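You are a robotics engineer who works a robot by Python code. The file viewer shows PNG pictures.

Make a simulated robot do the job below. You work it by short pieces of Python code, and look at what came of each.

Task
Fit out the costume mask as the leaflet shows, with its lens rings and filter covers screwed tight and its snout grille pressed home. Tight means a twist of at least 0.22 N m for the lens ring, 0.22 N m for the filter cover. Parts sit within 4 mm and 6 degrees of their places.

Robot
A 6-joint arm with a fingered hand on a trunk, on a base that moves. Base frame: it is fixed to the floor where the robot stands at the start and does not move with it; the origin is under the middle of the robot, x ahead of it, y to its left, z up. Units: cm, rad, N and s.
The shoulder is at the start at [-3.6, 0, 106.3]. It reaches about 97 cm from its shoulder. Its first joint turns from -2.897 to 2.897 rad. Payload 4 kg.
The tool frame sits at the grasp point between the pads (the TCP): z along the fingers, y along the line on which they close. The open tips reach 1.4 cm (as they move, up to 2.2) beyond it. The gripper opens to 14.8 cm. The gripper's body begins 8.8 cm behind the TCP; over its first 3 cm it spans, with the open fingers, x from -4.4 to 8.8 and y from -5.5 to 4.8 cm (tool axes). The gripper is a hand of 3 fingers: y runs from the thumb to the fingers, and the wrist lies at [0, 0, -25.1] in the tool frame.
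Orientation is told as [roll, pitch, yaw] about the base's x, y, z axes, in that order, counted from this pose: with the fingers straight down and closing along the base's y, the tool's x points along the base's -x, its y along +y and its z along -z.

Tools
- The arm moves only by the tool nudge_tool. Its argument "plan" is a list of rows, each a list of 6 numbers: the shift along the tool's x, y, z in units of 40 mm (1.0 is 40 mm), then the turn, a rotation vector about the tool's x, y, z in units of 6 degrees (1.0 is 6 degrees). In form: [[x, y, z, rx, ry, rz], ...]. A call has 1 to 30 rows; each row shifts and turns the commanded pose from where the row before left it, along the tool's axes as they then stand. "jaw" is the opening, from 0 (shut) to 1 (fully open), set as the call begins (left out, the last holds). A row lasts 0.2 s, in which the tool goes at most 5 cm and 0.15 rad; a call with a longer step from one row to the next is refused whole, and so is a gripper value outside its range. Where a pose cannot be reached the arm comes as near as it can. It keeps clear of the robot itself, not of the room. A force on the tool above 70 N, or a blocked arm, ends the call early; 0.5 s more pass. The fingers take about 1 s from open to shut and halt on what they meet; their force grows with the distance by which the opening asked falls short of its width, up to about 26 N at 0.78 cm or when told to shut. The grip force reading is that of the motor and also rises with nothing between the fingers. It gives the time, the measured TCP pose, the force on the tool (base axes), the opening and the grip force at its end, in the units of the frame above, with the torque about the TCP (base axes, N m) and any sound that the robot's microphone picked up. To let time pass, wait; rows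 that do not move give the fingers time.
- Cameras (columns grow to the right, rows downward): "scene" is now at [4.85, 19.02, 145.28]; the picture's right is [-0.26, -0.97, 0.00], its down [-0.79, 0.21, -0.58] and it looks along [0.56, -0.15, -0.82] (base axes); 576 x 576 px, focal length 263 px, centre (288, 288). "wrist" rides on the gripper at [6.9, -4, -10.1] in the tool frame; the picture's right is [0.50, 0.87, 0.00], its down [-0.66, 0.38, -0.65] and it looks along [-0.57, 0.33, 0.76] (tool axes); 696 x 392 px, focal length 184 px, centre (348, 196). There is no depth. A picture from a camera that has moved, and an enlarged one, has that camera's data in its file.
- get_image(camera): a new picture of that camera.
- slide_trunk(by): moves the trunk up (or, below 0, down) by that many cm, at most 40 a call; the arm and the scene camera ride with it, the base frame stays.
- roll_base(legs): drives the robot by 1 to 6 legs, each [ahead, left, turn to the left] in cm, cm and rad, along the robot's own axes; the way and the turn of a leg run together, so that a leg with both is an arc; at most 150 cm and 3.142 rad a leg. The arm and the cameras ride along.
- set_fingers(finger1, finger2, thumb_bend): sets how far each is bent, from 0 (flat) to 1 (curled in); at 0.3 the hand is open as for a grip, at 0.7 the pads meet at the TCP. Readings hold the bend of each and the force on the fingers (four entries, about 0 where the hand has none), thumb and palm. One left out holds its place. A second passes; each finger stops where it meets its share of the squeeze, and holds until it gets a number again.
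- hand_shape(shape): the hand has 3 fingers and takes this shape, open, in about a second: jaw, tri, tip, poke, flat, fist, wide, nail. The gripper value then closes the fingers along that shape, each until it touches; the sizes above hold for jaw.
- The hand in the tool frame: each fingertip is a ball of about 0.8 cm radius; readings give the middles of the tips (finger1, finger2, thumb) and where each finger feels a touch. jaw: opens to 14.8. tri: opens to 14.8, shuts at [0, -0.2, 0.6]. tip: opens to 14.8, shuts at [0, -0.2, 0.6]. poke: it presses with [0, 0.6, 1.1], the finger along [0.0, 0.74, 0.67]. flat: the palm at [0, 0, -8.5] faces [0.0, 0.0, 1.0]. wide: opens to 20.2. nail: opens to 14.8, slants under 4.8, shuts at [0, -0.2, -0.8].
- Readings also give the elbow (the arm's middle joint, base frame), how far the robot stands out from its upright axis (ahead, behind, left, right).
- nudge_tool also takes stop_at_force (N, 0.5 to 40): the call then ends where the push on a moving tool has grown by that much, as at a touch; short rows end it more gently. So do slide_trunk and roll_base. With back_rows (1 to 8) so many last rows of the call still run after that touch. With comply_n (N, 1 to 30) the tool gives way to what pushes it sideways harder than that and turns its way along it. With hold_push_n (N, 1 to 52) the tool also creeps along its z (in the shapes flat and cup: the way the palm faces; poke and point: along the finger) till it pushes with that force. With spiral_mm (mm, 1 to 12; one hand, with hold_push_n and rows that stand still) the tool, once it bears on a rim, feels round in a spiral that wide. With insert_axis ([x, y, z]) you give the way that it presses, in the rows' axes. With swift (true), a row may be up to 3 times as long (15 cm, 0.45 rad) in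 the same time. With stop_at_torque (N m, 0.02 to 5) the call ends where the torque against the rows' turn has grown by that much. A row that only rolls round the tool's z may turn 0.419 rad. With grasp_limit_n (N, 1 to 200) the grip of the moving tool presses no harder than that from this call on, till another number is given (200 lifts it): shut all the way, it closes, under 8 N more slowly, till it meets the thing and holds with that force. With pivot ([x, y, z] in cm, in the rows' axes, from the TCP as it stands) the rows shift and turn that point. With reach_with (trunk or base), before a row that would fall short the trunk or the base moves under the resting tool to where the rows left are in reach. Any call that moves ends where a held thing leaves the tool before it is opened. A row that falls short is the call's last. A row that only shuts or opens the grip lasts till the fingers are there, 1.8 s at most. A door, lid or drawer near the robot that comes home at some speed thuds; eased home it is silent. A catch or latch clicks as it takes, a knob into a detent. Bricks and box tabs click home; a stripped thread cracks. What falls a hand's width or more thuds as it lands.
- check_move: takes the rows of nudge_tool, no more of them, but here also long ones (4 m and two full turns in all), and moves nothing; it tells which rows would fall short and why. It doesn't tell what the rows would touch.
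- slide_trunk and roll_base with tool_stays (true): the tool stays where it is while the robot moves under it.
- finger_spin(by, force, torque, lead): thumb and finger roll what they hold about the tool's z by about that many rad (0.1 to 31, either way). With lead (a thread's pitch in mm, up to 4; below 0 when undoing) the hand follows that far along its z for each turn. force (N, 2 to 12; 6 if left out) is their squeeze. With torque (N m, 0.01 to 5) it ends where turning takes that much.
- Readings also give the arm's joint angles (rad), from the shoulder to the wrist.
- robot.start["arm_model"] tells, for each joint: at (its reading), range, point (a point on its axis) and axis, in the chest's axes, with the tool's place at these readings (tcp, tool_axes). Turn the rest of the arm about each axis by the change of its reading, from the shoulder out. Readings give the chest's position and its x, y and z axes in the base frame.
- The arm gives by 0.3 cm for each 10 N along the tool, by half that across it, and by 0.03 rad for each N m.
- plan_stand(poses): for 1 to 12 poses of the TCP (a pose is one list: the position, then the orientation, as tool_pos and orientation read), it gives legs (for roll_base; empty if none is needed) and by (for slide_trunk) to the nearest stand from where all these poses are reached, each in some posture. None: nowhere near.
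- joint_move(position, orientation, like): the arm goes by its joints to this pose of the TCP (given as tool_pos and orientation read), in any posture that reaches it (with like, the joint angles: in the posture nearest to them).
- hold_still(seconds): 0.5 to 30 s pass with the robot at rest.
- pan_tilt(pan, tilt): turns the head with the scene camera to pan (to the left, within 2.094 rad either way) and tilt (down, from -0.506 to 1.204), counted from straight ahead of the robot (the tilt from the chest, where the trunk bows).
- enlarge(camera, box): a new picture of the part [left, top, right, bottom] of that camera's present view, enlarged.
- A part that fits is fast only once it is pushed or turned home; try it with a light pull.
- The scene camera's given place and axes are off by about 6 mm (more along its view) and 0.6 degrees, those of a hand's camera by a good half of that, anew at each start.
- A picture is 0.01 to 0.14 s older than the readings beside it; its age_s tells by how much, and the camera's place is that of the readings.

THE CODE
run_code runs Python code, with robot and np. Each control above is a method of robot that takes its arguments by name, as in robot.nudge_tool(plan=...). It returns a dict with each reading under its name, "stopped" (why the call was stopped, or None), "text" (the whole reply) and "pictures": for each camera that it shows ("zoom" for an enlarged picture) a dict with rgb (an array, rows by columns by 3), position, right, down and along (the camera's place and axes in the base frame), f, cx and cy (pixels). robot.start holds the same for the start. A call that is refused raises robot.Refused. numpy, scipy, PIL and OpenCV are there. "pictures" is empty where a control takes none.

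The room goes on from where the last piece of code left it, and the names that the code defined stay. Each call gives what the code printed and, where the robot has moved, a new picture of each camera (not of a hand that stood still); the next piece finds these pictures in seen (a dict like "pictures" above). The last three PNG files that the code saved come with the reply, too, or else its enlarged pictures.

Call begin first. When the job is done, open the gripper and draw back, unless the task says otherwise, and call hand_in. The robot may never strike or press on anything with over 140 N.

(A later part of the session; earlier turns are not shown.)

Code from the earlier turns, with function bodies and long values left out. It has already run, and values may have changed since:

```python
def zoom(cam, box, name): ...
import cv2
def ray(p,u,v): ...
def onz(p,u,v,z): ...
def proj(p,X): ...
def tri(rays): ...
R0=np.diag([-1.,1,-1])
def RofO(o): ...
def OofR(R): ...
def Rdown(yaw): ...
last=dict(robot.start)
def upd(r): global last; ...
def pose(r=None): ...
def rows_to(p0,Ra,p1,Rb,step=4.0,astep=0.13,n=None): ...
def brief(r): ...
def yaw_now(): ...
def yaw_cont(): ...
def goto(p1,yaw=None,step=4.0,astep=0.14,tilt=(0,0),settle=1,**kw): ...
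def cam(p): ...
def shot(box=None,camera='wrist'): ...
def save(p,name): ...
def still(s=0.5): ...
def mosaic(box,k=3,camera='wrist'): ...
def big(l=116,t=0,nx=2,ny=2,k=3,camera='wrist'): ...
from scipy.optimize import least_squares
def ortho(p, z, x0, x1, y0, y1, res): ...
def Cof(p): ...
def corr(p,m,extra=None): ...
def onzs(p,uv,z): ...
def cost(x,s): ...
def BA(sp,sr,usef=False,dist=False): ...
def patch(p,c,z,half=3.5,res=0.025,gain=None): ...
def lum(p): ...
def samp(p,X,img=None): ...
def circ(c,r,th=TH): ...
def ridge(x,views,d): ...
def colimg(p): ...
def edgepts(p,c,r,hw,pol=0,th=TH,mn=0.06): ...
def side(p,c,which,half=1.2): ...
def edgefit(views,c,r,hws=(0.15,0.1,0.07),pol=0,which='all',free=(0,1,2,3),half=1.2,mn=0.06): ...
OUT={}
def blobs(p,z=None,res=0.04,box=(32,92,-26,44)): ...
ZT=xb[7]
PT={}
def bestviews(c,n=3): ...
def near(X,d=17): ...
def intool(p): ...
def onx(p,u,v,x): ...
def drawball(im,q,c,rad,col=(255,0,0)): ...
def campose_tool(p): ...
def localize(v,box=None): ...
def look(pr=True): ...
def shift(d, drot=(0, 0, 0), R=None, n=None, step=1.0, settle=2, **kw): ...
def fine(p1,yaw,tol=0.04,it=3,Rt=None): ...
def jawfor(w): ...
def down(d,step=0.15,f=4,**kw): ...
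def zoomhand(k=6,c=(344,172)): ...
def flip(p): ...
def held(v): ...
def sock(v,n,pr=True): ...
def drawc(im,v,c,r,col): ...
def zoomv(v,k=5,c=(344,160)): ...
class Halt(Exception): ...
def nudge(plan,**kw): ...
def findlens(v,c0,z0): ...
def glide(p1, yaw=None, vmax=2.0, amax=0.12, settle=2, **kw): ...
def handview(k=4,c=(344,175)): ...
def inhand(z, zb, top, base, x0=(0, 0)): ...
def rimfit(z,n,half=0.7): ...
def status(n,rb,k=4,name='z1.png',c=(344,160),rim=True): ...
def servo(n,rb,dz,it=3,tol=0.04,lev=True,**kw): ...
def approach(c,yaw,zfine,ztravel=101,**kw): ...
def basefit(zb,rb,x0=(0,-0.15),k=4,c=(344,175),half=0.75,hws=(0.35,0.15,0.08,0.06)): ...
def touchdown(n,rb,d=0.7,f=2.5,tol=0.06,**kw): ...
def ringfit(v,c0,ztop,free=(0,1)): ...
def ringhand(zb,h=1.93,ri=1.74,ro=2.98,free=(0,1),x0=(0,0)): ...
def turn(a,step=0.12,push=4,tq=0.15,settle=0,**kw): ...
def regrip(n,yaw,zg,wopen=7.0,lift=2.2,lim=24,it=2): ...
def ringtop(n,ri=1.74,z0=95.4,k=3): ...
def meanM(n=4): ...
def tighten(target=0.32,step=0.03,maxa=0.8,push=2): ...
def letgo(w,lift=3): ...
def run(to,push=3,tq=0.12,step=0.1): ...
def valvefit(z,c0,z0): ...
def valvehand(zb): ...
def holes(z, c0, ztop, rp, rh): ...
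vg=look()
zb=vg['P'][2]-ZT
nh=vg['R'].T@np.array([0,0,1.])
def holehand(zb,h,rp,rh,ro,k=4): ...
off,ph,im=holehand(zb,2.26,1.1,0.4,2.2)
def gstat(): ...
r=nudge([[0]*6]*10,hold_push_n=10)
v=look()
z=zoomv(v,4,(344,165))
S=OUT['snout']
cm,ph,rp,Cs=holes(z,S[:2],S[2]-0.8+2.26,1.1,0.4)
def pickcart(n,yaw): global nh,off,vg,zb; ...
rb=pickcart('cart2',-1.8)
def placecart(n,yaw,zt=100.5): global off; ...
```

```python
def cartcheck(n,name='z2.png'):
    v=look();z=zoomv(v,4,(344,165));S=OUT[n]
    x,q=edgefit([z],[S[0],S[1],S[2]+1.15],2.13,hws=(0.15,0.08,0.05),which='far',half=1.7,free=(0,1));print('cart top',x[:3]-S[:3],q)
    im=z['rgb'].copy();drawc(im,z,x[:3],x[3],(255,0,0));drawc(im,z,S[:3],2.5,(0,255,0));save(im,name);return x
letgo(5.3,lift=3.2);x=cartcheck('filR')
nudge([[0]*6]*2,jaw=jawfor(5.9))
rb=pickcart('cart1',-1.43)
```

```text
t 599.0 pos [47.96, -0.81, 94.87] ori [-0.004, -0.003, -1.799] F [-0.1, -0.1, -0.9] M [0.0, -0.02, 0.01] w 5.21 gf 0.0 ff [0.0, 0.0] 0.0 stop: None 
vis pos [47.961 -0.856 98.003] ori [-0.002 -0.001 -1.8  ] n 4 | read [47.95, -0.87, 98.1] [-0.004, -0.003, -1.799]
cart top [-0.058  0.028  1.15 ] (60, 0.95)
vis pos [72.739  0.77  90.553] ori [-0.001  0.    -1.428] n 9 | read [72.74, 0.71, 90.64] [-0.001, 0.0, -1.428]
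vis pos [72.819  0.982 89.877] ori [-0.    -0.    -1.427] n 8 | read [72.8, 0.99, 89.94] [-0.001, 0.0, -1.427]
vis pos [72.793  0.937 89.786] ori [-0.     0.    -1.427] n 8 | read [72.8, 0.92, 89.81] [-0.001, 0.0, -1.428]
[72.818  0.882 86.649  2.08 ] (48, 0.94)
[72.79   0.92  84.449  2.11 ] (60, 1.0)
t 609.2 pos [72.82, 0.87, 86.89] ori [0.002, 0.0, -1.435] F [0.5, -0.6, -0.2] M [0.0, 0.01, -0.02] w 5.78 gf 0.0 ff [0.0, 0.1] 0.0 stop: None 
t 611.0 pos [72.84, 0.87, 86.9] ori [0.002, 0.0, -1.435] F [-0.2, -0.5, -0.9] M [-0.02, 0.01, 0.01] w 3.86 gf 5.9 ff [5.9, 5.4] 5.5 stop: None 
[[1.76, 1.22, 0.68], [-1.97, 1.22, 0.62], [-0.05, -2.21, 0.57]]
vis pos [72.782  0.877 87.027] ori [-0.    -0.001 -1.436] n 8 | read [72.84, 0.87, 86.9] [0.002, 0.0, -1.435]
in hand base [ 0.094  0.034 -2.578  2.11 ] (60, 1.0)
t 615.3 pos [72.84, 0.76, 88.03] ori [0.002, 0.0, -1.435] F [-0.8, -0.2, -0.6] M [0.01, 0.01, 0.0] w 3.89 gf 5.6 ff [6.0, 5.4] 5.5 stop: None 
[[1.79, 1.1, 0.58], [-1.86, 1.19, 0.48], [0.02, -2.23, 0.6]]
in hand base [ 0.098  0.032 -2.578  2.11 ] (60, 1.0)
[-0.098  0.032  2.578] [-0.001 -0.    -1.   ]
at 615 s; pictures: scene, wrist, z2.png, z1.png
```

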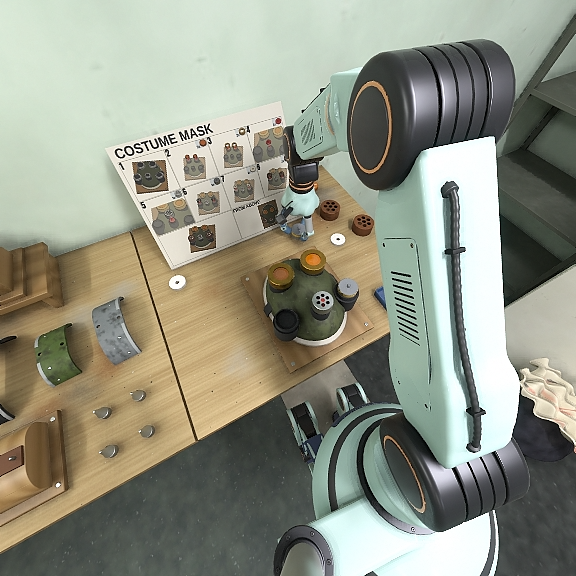

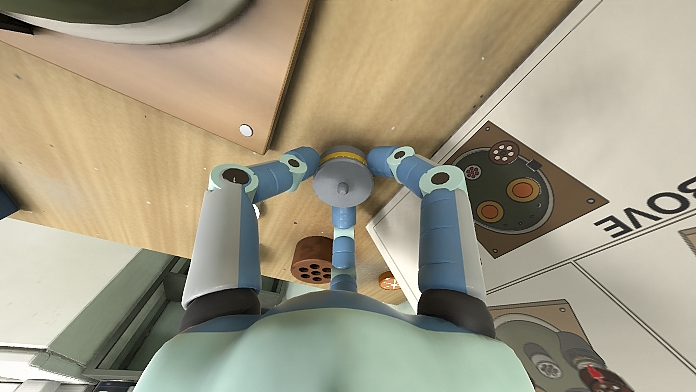

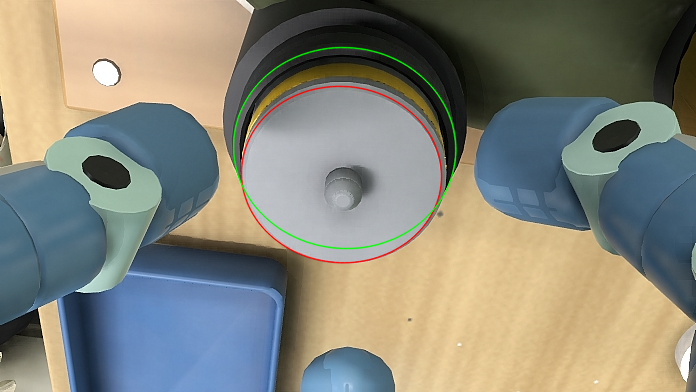

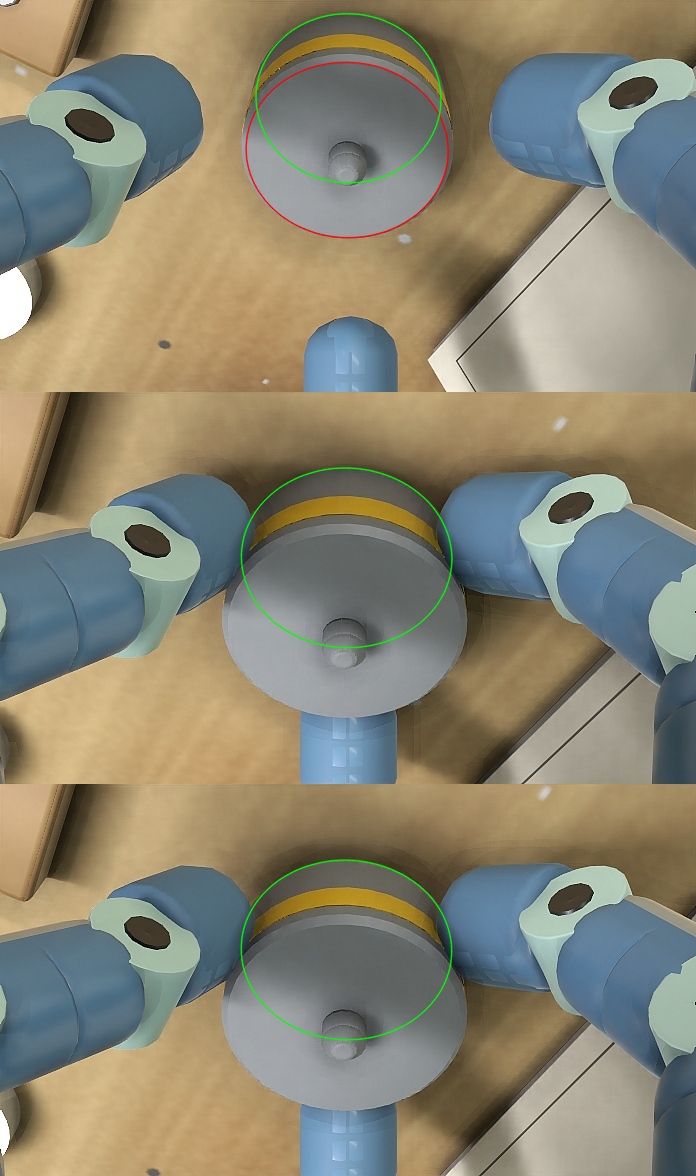

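```python
rb=2.157
r=still(2);brief(r)
p=pose()[0];glide([p[0]-1,p[1],91],vmax=1.5,settle=0);brief(last)
placecart('filL',-1.05)
```

```text
t 617.3 pos [72.84, 0.77, 88.03] ori [0.002, 0.0, -1.435] F [0.4, 0.0, -0.1] M [0.0, 0.04, -0.01] w 3.96 gf 6.2 ff [6.2, 5.8] 6.0 stop: None 
t 618.5 pos [71.67, 0.91, 91.03] ori [0.002, 0.0, -1.435] F [0.6, -0.5, -0.6] M [0.01, 0.01, 0.0] w 3.96 gf 6.1 ff [6.4, 5.7] 5.9 stop: None 
t 625.9 pos [45.73, 14.36, 96.91] ori [0.0, -0.006, -1.049] F [0.0, 0.2, -0.4] M [0.02, 0.0, 0.0] w 3.98 gf 6.0 ff [6.3, 5.9] 5.6 stop: None 
in hand base [ 0.164  0.131 -2.578  2.157] (60, 1.0)
vis pos [45.642 14.375 96.963] ori [ 0.    -0.004 -1.049] n 11 | read [45.73, 14.36, 96.91] [0.0, -0.006, -1.049]
held-map [ 0.179 -0.14   1.334] rim seen-map [-0.021  0.101] (31, 0.94)
vis pos [45.46  14.428 95.854] ori [ 0.001 -0.004 -1.049] n 10 | read [45.45, 14.39, 95.9] [0.0, -0.006, -1.049]
held-map [-0.002 -0.087  0.225] rim seen-map [ 0.067 -0.072] (28, 0.79)
vis pos [45.404 14.548 95.958] ori [-0.    -0.004 -1.05 ] n 10 | read [45.44, 14.55, 96.13] [0.0, -0.006, -1.049]
held-map [-0.06   0.034  0.329] rim seen-map [0.059 0.125] (23, 0.87)
vis pos [45.495 14.513 95.95 ] ori [-0.    -0.004 -1.049] n 10 | read [45.52, 14.47, 95.98] [0.0, -0.006, -1.049]
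held-map [ 0.031 -0.001  0.321] rim seen-map [-0.097  0.056] (37, 0.86)
t 632.7 pos [45.48, 14.49, 94.87] ori [0.0, -0.004, -1.049] F [0.2, 0.2, 1.0] M [0.06, -0.01, -0.02] w 3.96 gf 7.6 ff [7.6, 7.1] 5.6 stop: stopped in row 19: the force on the tool changed by as much as was asked; the commanded pose now lies on the row's line, as far along as the tool got 
vis pos [45.492 14.511 94.85 ] ori [ 0.001 -0.004 -1.049] n 10 | read [45.48, 14.49, 94.87] [0.0, -0.004, -1.049]
held-map [ 0.031 -0.002 -0.779] rim seen-map [0. 0.] None
[[1.84, 1.2, 0.78], [-1.94, 1.15, 0.61], [0.04, -2.2, 0.61]]
at 633 s; pictures: scene, wrist, z2.png, z1.png
```

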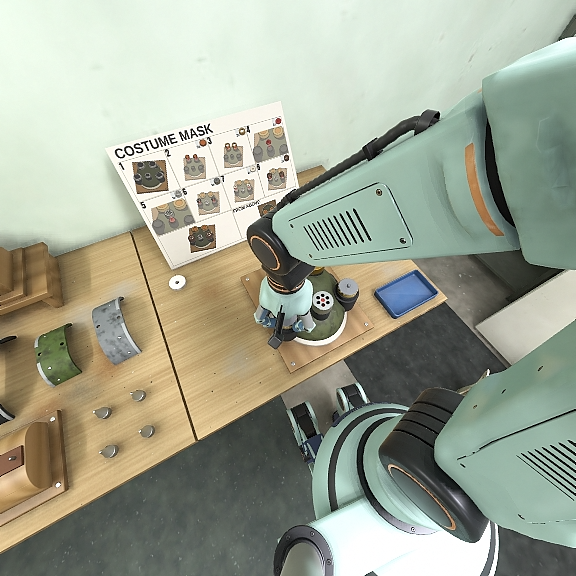

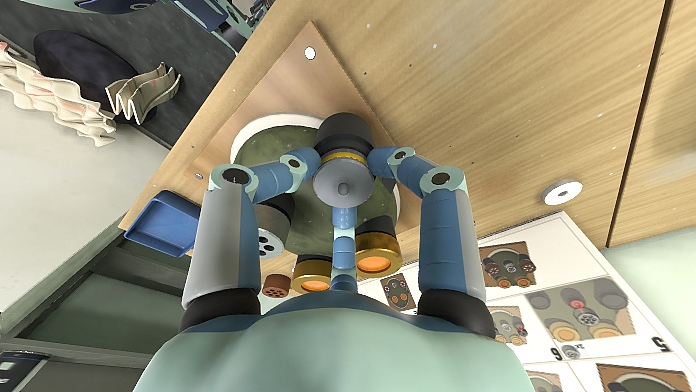

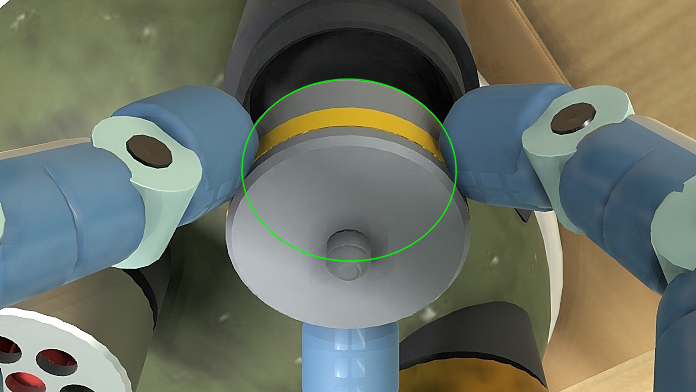

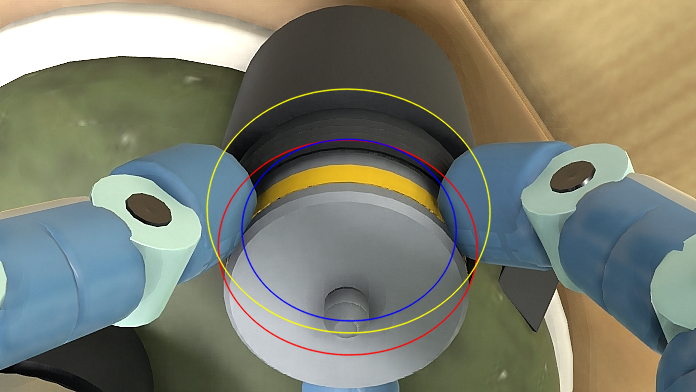

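```python
letgo(5.3,lift=3.2);CL=cartcheck('filL')
glide([50,10,103],vmax=3.5);glide([62,-6,103],-0.75,vmax=4)
r=upd(robot.hand_shape(shape='nail'));r=nudge([[0]*6]*4,jaw=0.33);print(r['width'],r['fingertips'])
def padfit(z,c0,z0,free=(0,1)):
    a,qa=edgefit([z],[c0[0],c0[1],z0+0.8],0.55,hws=(0.25,0.12,0.06),which='near',half=1.5,free=(0,1,3))
    b,qb=edgefit([z],[a[0],a[1],z0+0.8],2.1,hws=(0.15,0.08,0.05),which='far',half=1.6,free=free)
    d,qd=edgefit([z],[b[0],b[1],b[2]-0.8],2.1,hws=(0.12,0.08,0.05),which='near',half=0.7,free=(0,1))
    print('pad hole',a,qa,'top',b,qb,'base',d,qd)
    im=z['rgb'].copy()
    for x,col in((a,(0,0,255)),(b,(255,0,0)),(d,(0,255,0))): drawc(im,z,x[:3],x[3],col)
    return a,b,d,im
c=PT['padR'][:2]
v=approach(c,-0.75,86.7,ztravel=101)
a,b,d,im=padfit(zoomv(v,4,(344,175)),c,ZT);save(im,'z1.png');print(b[:2]-v['P'][:2])
```

```text
t 634.9 pos [45.48, 14.48, 94.85] ori [0.0, -0.006, -1.049] F [-0.2, -0.1, 1.1] M [0.0, -0.02, -0.03] w 5.29 gf 0.1 ff [0.0, 0.1] 0.0 stop: None 
vis pos [45.566 14.513 97.903] ori [ 0.001 -0.004 -1.049] n 10 | read [45.58, 14.62, 97.89] [0.0, -0.006, -1.049]
cart top [-0.081 -0.032  1.15 ] (48, 1.0)
4.88 [[2.72, 1.53, -0.83], [-2.84, 1.57, -0.72], [-0.02, -3.24, -0.74]]
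vis pos [67.471 -9.446 87.512] ori [ 0.003  0.003 -0.743] n 5 | read [67.5, -9.43, 87.47] [0.004, 0.003, -0.743]
vis pos [67.501 -9.381 86.818] ori [-0.005 -0.    -0.753] n 5 | read [67.5, -9.38, 86.9] [-0.005, -0.001, -0.752]
vis pos [67.446 -9.411 86.661] ori [ 0.006 -0.005 -0.753] n 4 | read [67.56, -9.43, 86.59] [0.007, -0.006, -0.752]
pad hole [67.436 -9.416 85.249  0.491] (59, 1.0) top [67.499 -9.434 85.249  2.1  ] (60, 1.0) base [67.509 -9.437 84.449  2.1  ] (60, 1.0)
[ 0.053 -0.023]
at 648 s; pictures: scene, wrist, z2.png, z1.png
```

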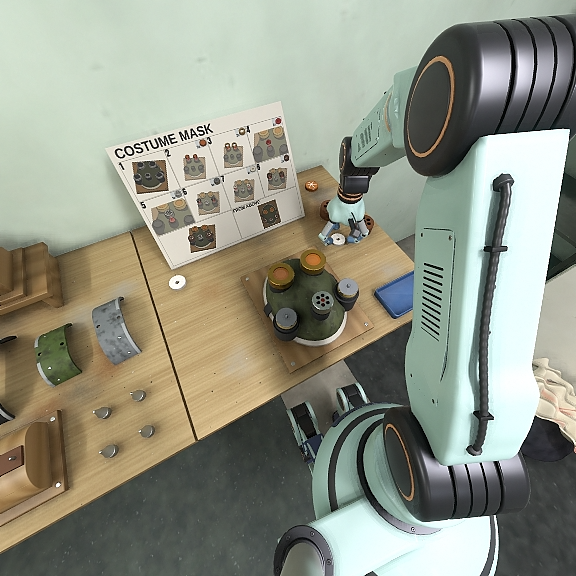

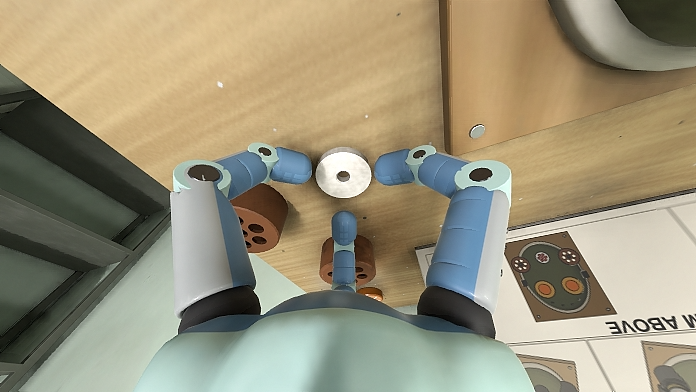

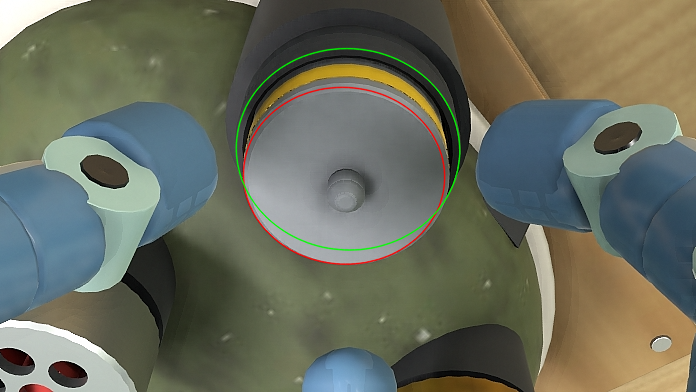

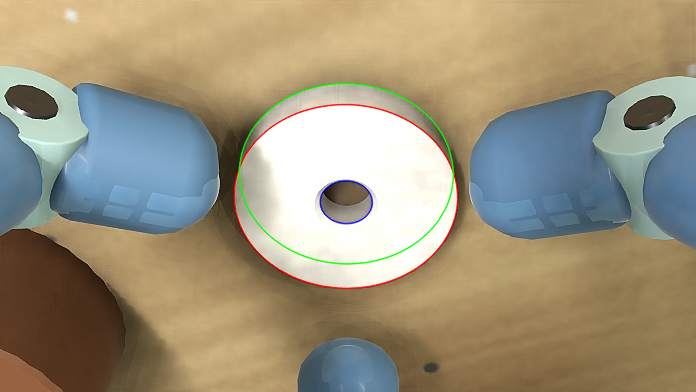

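```python
def pickpad(v,b):
    global zb,nh,off,vg
    e=b[:2]-v['P'][:2];dr=np.cross(-v['R'][:,2],[0,0,1.])*0.5
    r=shift([e[0]*.6,e[1]*.6,-1.0],dr,R=v['R'],step=0.35,settle=0,stop_at_force=3);assert not r['stopped']
    r=down(1.0,0.08,3);brief(r);print(r.get('touch'))
    r=nudge([[0]*6]*6,hold_push_n=3.5);brief(r);print(r.get('touch'))
    assert r['tool_pos'][2]<85.25
    r=nudge([[0]*6]*5,jaw=0.0,grasp_limit_n=5,hold_push_n=3.5);brief(r);print(r.get('touch'),r['fingertips'])
    vg=look();zb=vg['P'][2]-ZT;print(zb);nh=vg['R'].T@np.array([0,0,1.])
    ims=[padfit(handview(4,(344,182)),(0,0),-zb)[3]]
    r=shift([0,0,1.0],step=0.3)
    for t in(2,5,5):
        r=still(t);brief(r);print(r.get('touch'));a,b,d,im=padfit(handview(4,(344,182)),(0,0),-zb);ims.append(im)
    off=R0@np.array([b[0],b[1],-zb])
    save(np.vstack([np.hstack(ims[:2]),np.hstack(ims[2:])]),'z1.png')
pickpad(v,b)
```

```text
t 651.5 pos [67.41, -9.46, 85.02] ori [0.002, 0.002, -0.753] F [-0.1, 0.2, 0.4] M [-0.02, -0.01, 0.01] w 4.9 gf 0.2 ff [0.0, 0.4] 0.3 stop: stopped in row 11: the force on the tool changed by as much as was asked; the commanded pose now lies on the row's line, as far along as the tool got 
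[None, [-2.49, 1.23, 0.15], [-0.1, -2.71, 0.03]]
t 652.9 pos [67.43, -9.5, 84.97] ori [0.003, -0.001, -0.751] F [-0.2, -0.8, 6.0] M [-0.02, -0.06, -0.04] w 4.88 gf 0.2 ff [0.0, 3.7] 1.4 stop: None 
[None, [-2.53, 1.36, 0.05], [-0.05, -2.79, 0.04]]
t 654.1 pos [67.43, -9.57, 85.04] ori [0.003, 0.001, -0.751] F [1.4, -1.3, 2.8] M [-0.02, 0.0, 0.01] w 3.83 gf 4.8 ff [4.2, 5.0] 5.3 stop: None 
[[1.78, 1.04, -0.84], [-1.92, 1.06, -0.73], [-0.11, -2.09, -0.67]] [[2.28, 1.28, -0.9], [-2.49, 1.32, -0.85], [-0.02, -2.69, -0.79]]
vis pos [67.505 -9.465 84.957] ori [ 0.002  0.001 -0.752] n 4 | read [67.43, -9.57, 85.04] [0.003, 0.001, -0.751]
0.508212415713345
pad hole [0.036 0.061 0.292 0.491] (60, 1.0) top [0.11  0.097 0.292 2.1  ] (58, 0.98) base [ 0.113  0.103 -0.508  2.1  ] (60, 1.0)
t 657.4 pos [67.53, -9.41, 85.69] ori [0.003, 0.001, -0.751] F [0.4, 0.2, 0.3] M [-0.01, -0.02, 0.01] w 3.84 gf 5.1 ff [4.2, 4.0] 3.9 stop: None 
[[1.88, 0.99, -0.93], [-1.78, 1.22, -0.81], [-0.09, -1.98, -0.82]]
pad hole [0.023 0.074 0.292 0.493] (60, 0.98) top [0.094 0.112 0.292 2.1  ] (57, 0.93) base [ 0.092  0.111 -0.508  2.1  ] (60, 1.0)
t 662.4 pos [67.53, -9.41, 85.68] ori [0.003, 0.001, -0.751] F [0.0, -0.1, -0.4] M [0.01, 0.02, 0.01] w 3.84 gf 4.6 ff [4.0, 4.1] 4.0 stop: None 
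[[1.81, 1.02, -0.9], [-1.82, 1.19, -0.87], [-0.12, -1.99, -0.84]]
pad hole [0.03  0.073 0.292 0.492] (59, 1.0) top [0.106 0.113 0.292 2.1  ] (56, 0.96) base [ 0.102  0.113 -0.508  2.1  ] (60, 1.0)
t 667.4 pos [67.53, -9.41, 85.68] ori [0.003, 0.001, -0.751] F [0.2, 0.2, 0.2] M [-0.01, 0.01, -0.01] w 3.85 gf 5.0 ff [4.3, 4.3] 4.0 stop: None 
[[1.78, 1.0, -0.86], [-1.82, 1.2, -0.91], [-0.08, -1.97, -0.81]]
pad hole [0.041 0.093 0.292 0.495] (60, 0.98) top [0.105 0.132 0.292 2.1  ] (57, 0.93) base [ 0.108  0.129 -0.508  2.1  ] (60, 1.0)
at 667 s; pictures: scene, wrist, z1.png
```

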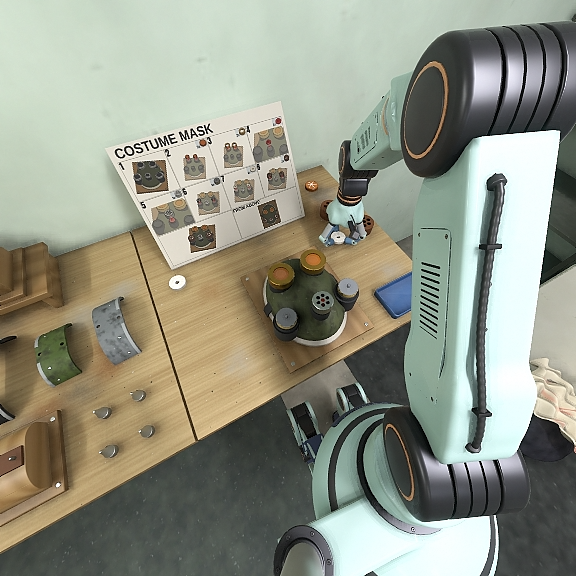

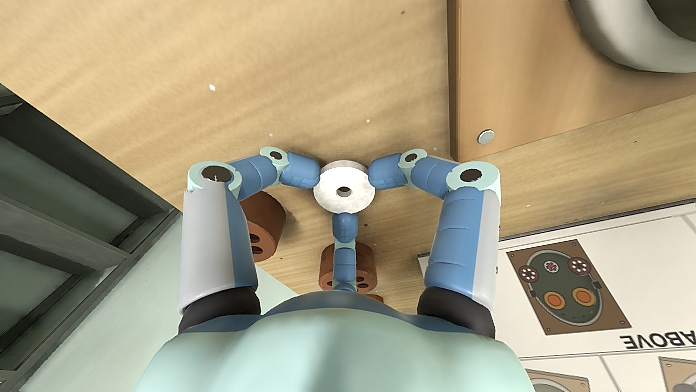

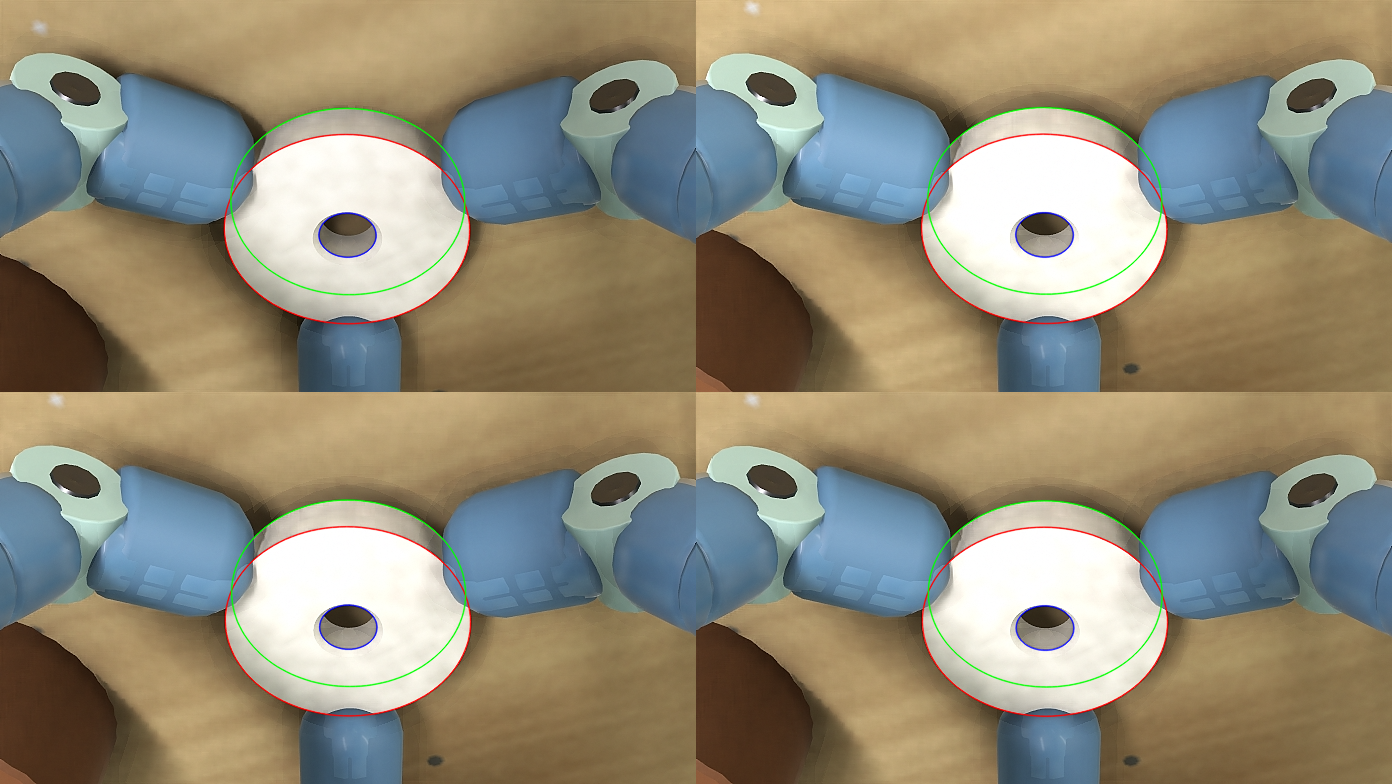

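```python
def pinfind(n,name='z2.png'):
    v=look();z=zoomv(v,6,(344,125));S=OUT[n]
    x,q=edgefit([z],[S[0],S[1],S[2]+1.2],2.08,hws=(0.14,0.07,0.04),which='near',half=1.6,free=(0,1),pol=-1,mn=0.02)
    y,qy=edgefit([z],[x[0],x[1],S[2]+1.2],0.4,hws=(0.12,0.07,0.04),which='near',half=1.4,free=(0,1,3),mn=0.02)
    w,qw=edgefit([z],S[:3],2.5,hws=(0.1,0.07,0.04),which='near',half=1.0,free=(0,1),pol=-1,mn=0.02)
    print('cart top',x[:2]-S[:2],q,'pin base',y[:2]-S[:2],y[3],qy,'rim',w[:2]-S[:2],qw)
    im=np.clip(z['rgb']*1.15,0,255).astype(np.uint8);drawc(im,z,x[:3],x[3],(255,0,0));drawc(im,z,y[:3],y[3],(0,0,255));drawc(im,z,w[:3],2.5,(0,255,0));save(im,name);return x,y
p=pose()[0];S=OUT['filR']
glide([p[0],p[1],91],vmax=1.4,settle=0);glide([58,-9,101],-0.2,vmax=1.8,settle=0);r=glide([S[0],S[1],101.5],0.4,vmax=1.8);brief(r)
x,y=pinfind('filR');a,b,d,im=padfit(handview(4,(344,182)),(0.1,0.1),-zb);save(im,'z1.png')
```

```text
t 674.3 pos [47.75, -1.06, 101.39] ori [-0.001, -0.007, 0.401] F [0.2, -0.1, 0.2] M [0.0, 0.0, -0.02] w 3.8 gf 5.3 ff [4.1, 3.5] 3.6 stop: None 
vis pos [ 47.825  -1.086 101.397] ori [ 0.001 -0.009  0.399] n 13 | read [47.75, -1.06, 101.39] [-0.001, -0.007, 0.401]
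cart top [-0.022 -0.125] (35, 0.94) pin base [0.052 0.052] 0.4448944971934739 (47, 0.98) rim [ 0.005 -0.001] (60, 1.0)
pad hole [0.026 0.085 0.292 0.492] (60, 0.97) top [0.075 0.093 0.292 2.1  ] (55, 0.95) base [ 0.101  0.128 -0.508  2.1  ] (60, 1.0)
at 674 s; pictures: scene, wrist, z2.png, z1.png
```

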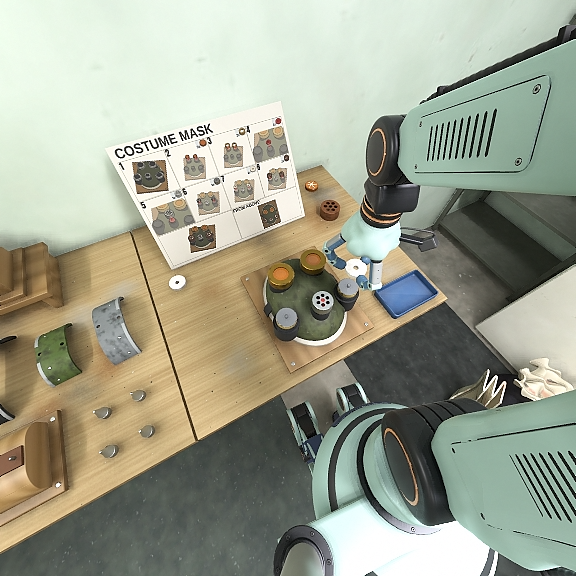

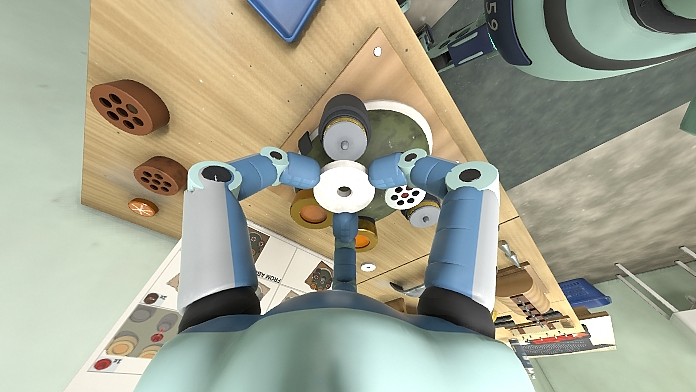

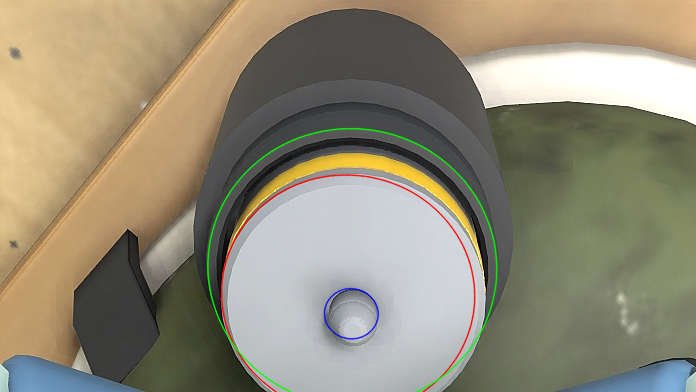

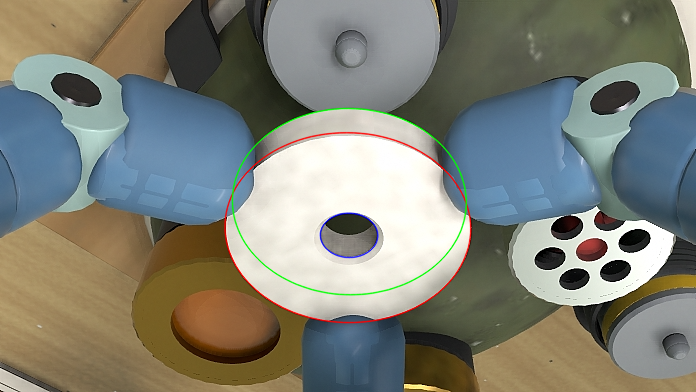

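```python
def pinfind(n,name='z2.png'):
    v=look();z=zoomv(v,6,(344,142));S=OUT[n]
    rs=[]
    x=np.r_[S[:2],S[2]+1.1,2.19]
    for hw in (0.15,0.08,0.05):
        a=np.arctan2(S[1]-z['position'][1],S[0]-z['position'][0])
        th=np.r_[a+np.linspace(0.6,1.65,40),a-np.linspace(0.6,1.65,40)]
        e=edgepts(z,x[:3],x[3],hw,-1,th,0.05)
        o=least_squares(lambda y:np.linalg.norm(onzs(z,e,x[2])[:,:2]-y,axis=1)-x[3],x[:2],loss='cauchy',f_scale=0.015);x[:2]=o.x
    print('cart',x[:2]-S[:2],len(e),(np.abs(o.fun)<0.03).mean())
    im=patch(z,S,S[2]+1.2,half=3,res=0.01)
    cc=(int((S[1]+3-x[1])/0.01),int((S[0]+3-x[0])/0.01))
    cv2.circle(im,cc,209,(255,0,0),1);cv2.circle(im,cc,40,(0,0,255),1);cv2.drawMarker(im,(300,300),(0,255,0),cv2.MARKER_CROSS,20,1)
    save(im,name);return x
x=pinfind('filR')
```

```text
vis pos [ 47.825  -1.086 101.397] ori [ 0.001 -0.009  0.399] n 13 | read [47.75, -1.06, 101.39] [-0.001, -0.007, 0.401]
cart [-0.003  0.033] 80 1.0
at 674 s; pictures: z2.png
```

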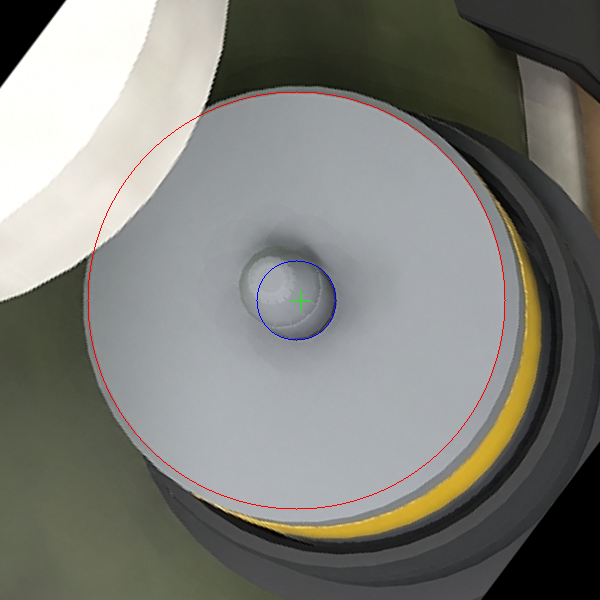

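```python
def placepad(n,x,yaw):
    global off
    a,b,d,im=padfit(handview(4,(344,182)),(R0@off)[:2],-zb);off=R0@np.array([(b[0]+d[0])/2,(b[1]+d[1])/2,-zb])
    OUT['pin']=np.r_[x[:2],OUT[n][2]+1.2,2.19];S=OUT['pin']
    e=Rdown(yaw)@off
    glide([S[0]-e[0],S[1]-e[1],S[2]+zb+1.7],yaw,vmax=1.0)
    v,H=servo('pin',2.1,1.1,k=4,c=(344,170),rim=False,it=3,tol=0.05)
    r=down(1.35,0.07,2.5);brief(r)
    v,H,x=status('pin',2.1,k=4,c=(344,175),rim=False);print(last.get('touch'))
placepad('filR',x,0.4)
```

```text
pad hole [0.026 0.085 0.292 0.492] (60, 0.97) top [0.075 0.093 0.292 2.1  ] (58, 0.95) base [ 0.101  0.128 -0.508  2.1  ] (60, 1.0)
vis pos [47.872 -1.026 96.49 ] ori [-0.004  0.001  0.399] n 10 | read [47.92, -0.97, 96.54] [0.0, 0.005, 0.399]
held-map [0.014 0.082 1.729] rim seen-map [0. 0.] None
vis pos [47.854 -1.165 95.778] ori [0.002 0.006 0.399] n 10 | read [47.82, -1.16, 95.75] [0.001, 0.007, 0.4]
held-map [-0.008 -0.055  1.017] rim seen-map [0. 0.] None
vis pos [47.852 -1.175 95.89 ] ori [0.002 0.006 0.399] n 10 | read [47.84, -1.04, 95.93] [0.001, 0.007, 0.4]
held-map [-0.008 -0.065  1.129] rim seen-map [0. 0.] None
vis pos [47.97  -1.116 95.882] ori [0.001 0.006 0.399] n 10 | read [47.87, -1.25, 95.85] [0.001, 0.007, 0.4]
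held-map [ 0.109 -0.006  1.121] rim seen-map [0. 0.] None
t 683.4 pos [47.91, -1.16, 94.64] ori [0.001, 0.007, 0.4] F [-0.5, 0.3, 0.4] M [0.01, -0.01, 0.01] w 3.84 gf 4.4 ff [4.5, 4.1] 4.2 stop: stopped in row 20: the force on the tool changed by as much as was asked; the commanded pose now lies on the row's line, as far along as the tool got 
vis pos [47.866 -1.166 94.7  ] ori [0.001 0.006 0.399] n 10 | read [47.91, -1.16, 94.64] [0.001, 0.007, 0.4]
held-map [ 0.005 -0.056 -0.061] rim seen-map [0. 0.] None
[[1.93, 0.99, -0.86], [-1.78, 1.35, -0.99], [-0.07, -1.98, -0.85]]
at 683 s; pictures: scene, wrist, z1.png
```

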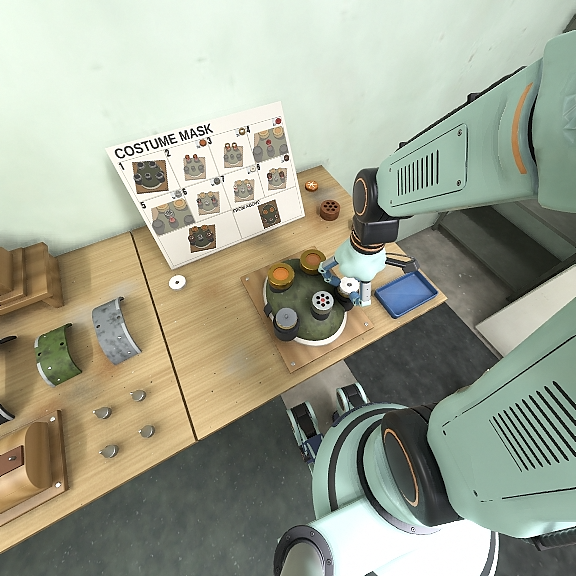

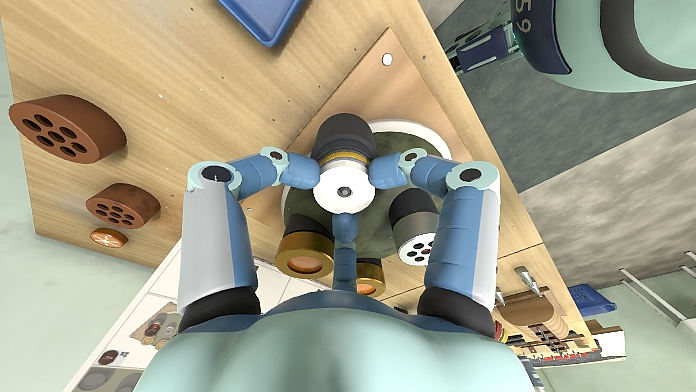

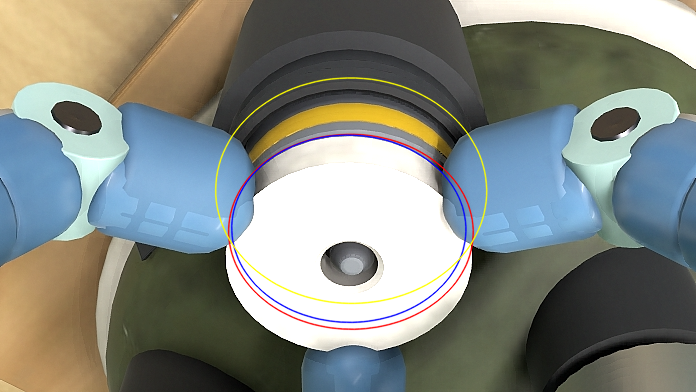

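```python
def padrelease(n,name='z2.png'):
    nudge([[0]*6]*3,grasp_limit_n=2)
    r=nudge([[0]*6]*4,jaw=0.33);brief(r)
    shift([0,0,2.6],step=0.6)
    v=look();S=OUT[n];a,b,d,im=padfit(zoomv(v,4,(344,165)),S[:2],S[2]+1.2);print(b[:2]-S[:2],d[:2]-S[:2]);save(im,name)
padrelease('filR')
c=PT['padL'][:2]
glide([48,-1,102],vmax=3,settle=0);glide([56,22,102],-0.8,vmax=4.5,amax=0.14,settle=0)
v=approach(c,-1.43,86.7,ztravel=101)
a,b,d,im=padfit(zoomv(v,4,(344,175)),c,ZT);save(im,'z1.png');print(b[:2]-v['P'][:2])
```

```text
t 685.9 pos [47.91, -1.16, 94.61] ori [0.001, 0.007, 0.4] F [0.5, 0.6, 0.5] M [0.02, -0.02, 0.04] w 4.91 gf 0.0 ff [0.0, 0.0] 0.0 stop: None 
vis pos [47.943 -1.12  97.279] ori [0.002 0.005 0.399] n 10 | read [47.97, -1.08, 97.31] [0.001, 0.008, 0.399]
pad hole [47.86  -1.112 95.053  0.49 ] (60, 1.0) top [47.899 -1.06  95.053  2.1  ] (60, 1.0) base [47.903 -1.057 94.253  2.1  ] (60, 1.0)
[-0.    -0.053] [ 0.004 -0.05 ]
vis pos [68.531 36.785 87.411] ori [ 0.004  0.002 -1.432] n 8 | read [68.54, 36.75, 87.42] [0.001, 0.002, -1.431]
vis pos [68.504 36.679 86.701] ori [ 0.006  0.002 -1.432] n 7 | read [68.43, 36.68, 86.65] [0.003, 0.002, -1.431]
vis pos [68.377 36.688 86.715] ori [-0.008 -0.001 -1.432] n 7 | read [68.33, 36.73, 86.79] [-0.006, 0.0, -1.431]
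pad hole [68.378 36.743 85.249  0.491] (59, 1.0) top [68.416 36.69  85.249  2.1  ] (60, 1.0) base [68.42  36.684 84.449  2.1  ] (60, 1.0)
[0.039 0.003]
at 696 s; pictures: scene, wrist, z2.png, z1.png
```

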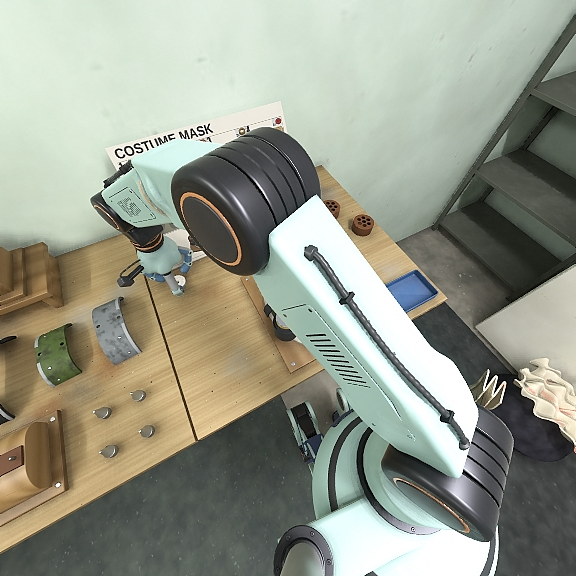

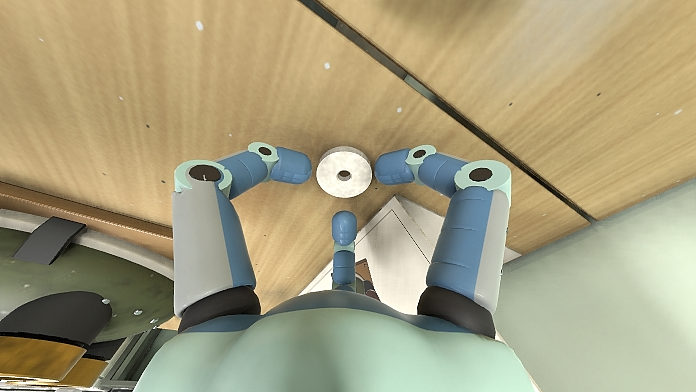

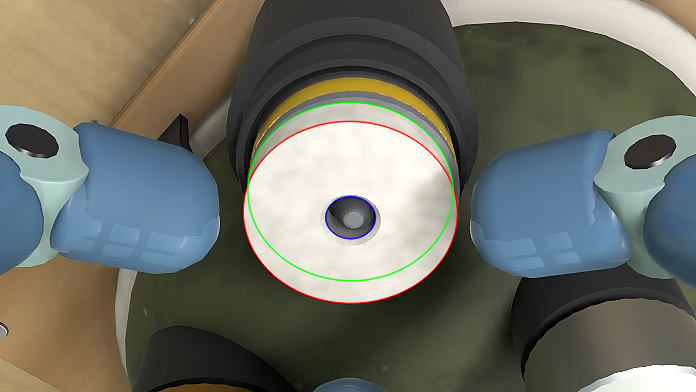

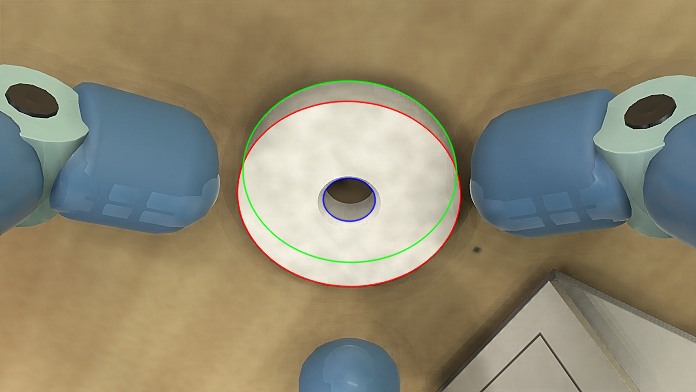

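```python
pickpad(v,b)
```

```text
t 700.3 pos [68.29, 36.78, 85.09] ori [-0.006, -0.001, -1.431] F [-0.8, 0.4, 0.3] M [-0.03, -0.01, 0.01] w 4.91 gf 0.2 ff [0.0, 0.3] 0.1 stop: stopped in row 11: the force on the tool changed by as much as was asked; the commanded pose now lies on the row's line, as far along as the tool got 
None
t 702.0 pos [68.31, 36.75, 85.08] ori [-0.005, 0.0, -1.434] F [0.0, -0.3, 2.6] M [-0.02, -0.06, 0.01] w 4.92 gf 0.0 ff [1.0, 1.8] 0.0 stop: None 
[[2.35, 1.57, 0.03], [-2.3, 1.62, 0.1], None]
t 703.8 pos [68.33, 36.8, 84.95] ori [-0.007, 0.001, -1.431] F [-0.6, -0.4, 4.3] M [-0.01, -0.04, 0.02] w 3.84 gf 4.9 ff [6.0, 6.3] 5.6 stop: None 
[[1.97, 0.98, -0.75], [-1.84, 1.18, -0.67], [-0.09, -2.13, -0.73]] [[2.36, 1.41, -0.94], [-2.31, 1.42, -0.91], [0.0, -2.64, -0.96]]
vis pos [68.274 36.744 84.896] ori [-0.006 -0.    -1.431] n 6 | read [68.33, 36.8, 84.95] [-0.007, 0.001, -1.431]
0.4472548142840793
pad hole [-0.024  0.046  0.353  0.491] (59, 1.0) top [0.05  0.099 0.353 2.1  ] (56, 0.98) base [ 0.05   0.086 -0.447  2.1  ] (60, 1.0)
t 707.1 pos [68.42, 36.77, 85.8] ori [-0.007, 0.001, -1.431] F [0.4, -0.1, 0.3] M [0.02, 0.02, -0.01] w 3.82 gf 5.1 ff [3.8, 4.3] 3.8 stop: None 
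[[1.93, 1.09, -0.87], [-1.75, 1.29, -0.76], [-0.08, -2.04, -0.99]]
pad hole [-0.073  0.051  0.353  0.492] (60, 0.97) top [-0.018  0.079  0.353  2.1  ] (57, 0.96) base [ 0.009  0.097 -0.447  2.1  ] (60, 1.0)
t 712.1 pos [68.42, 36.77, 85.8] ori [-0.007, 0.001, -1.431] F [-0.7, 0.3, -0.6] M [0.02, 0.02, 0.01] w 3.82 gf 5.1 ff [3.8, 4.2] 3.8 stop: None 
[[1.92, 1.0, -0.84], [-1.7, 1.19, -0.81], [-0.08, -1.96, -1.0]]
pad hole [-0.073  0.051  0.353  0.491] (60, 0.97) top [-0.019  0.078  0.353  2.1  ] (57, 0.98) base [ 0.009  0.097 -0.447  2.1  ] (60, 1.0)
t 717.1 pos [68.42, 36.77, 85.8] ori [-0.007, 0.001, -1.431] F [-0.3, 0.3, -0.4] M [0.0, -0.03, -0.02] w 3.75 gf 5.3 ff [4.6, 4.3] 3.5 stop: None 
[[1.86, 1.02, -0.85], [-1.65, 1.19, -0.8], [-0.13, -1.98, -0.77]]
pad hole [-0.089  0.035  0.353  0.489] (58, 0.97) top [-0.043  0.06   0.353  2.1  ] (57, 0.95) base [-0.     0.085 -0.447  2.1  ] (60, 1.0)
at 717 s; pictures: scene, wrist, z1.png
```

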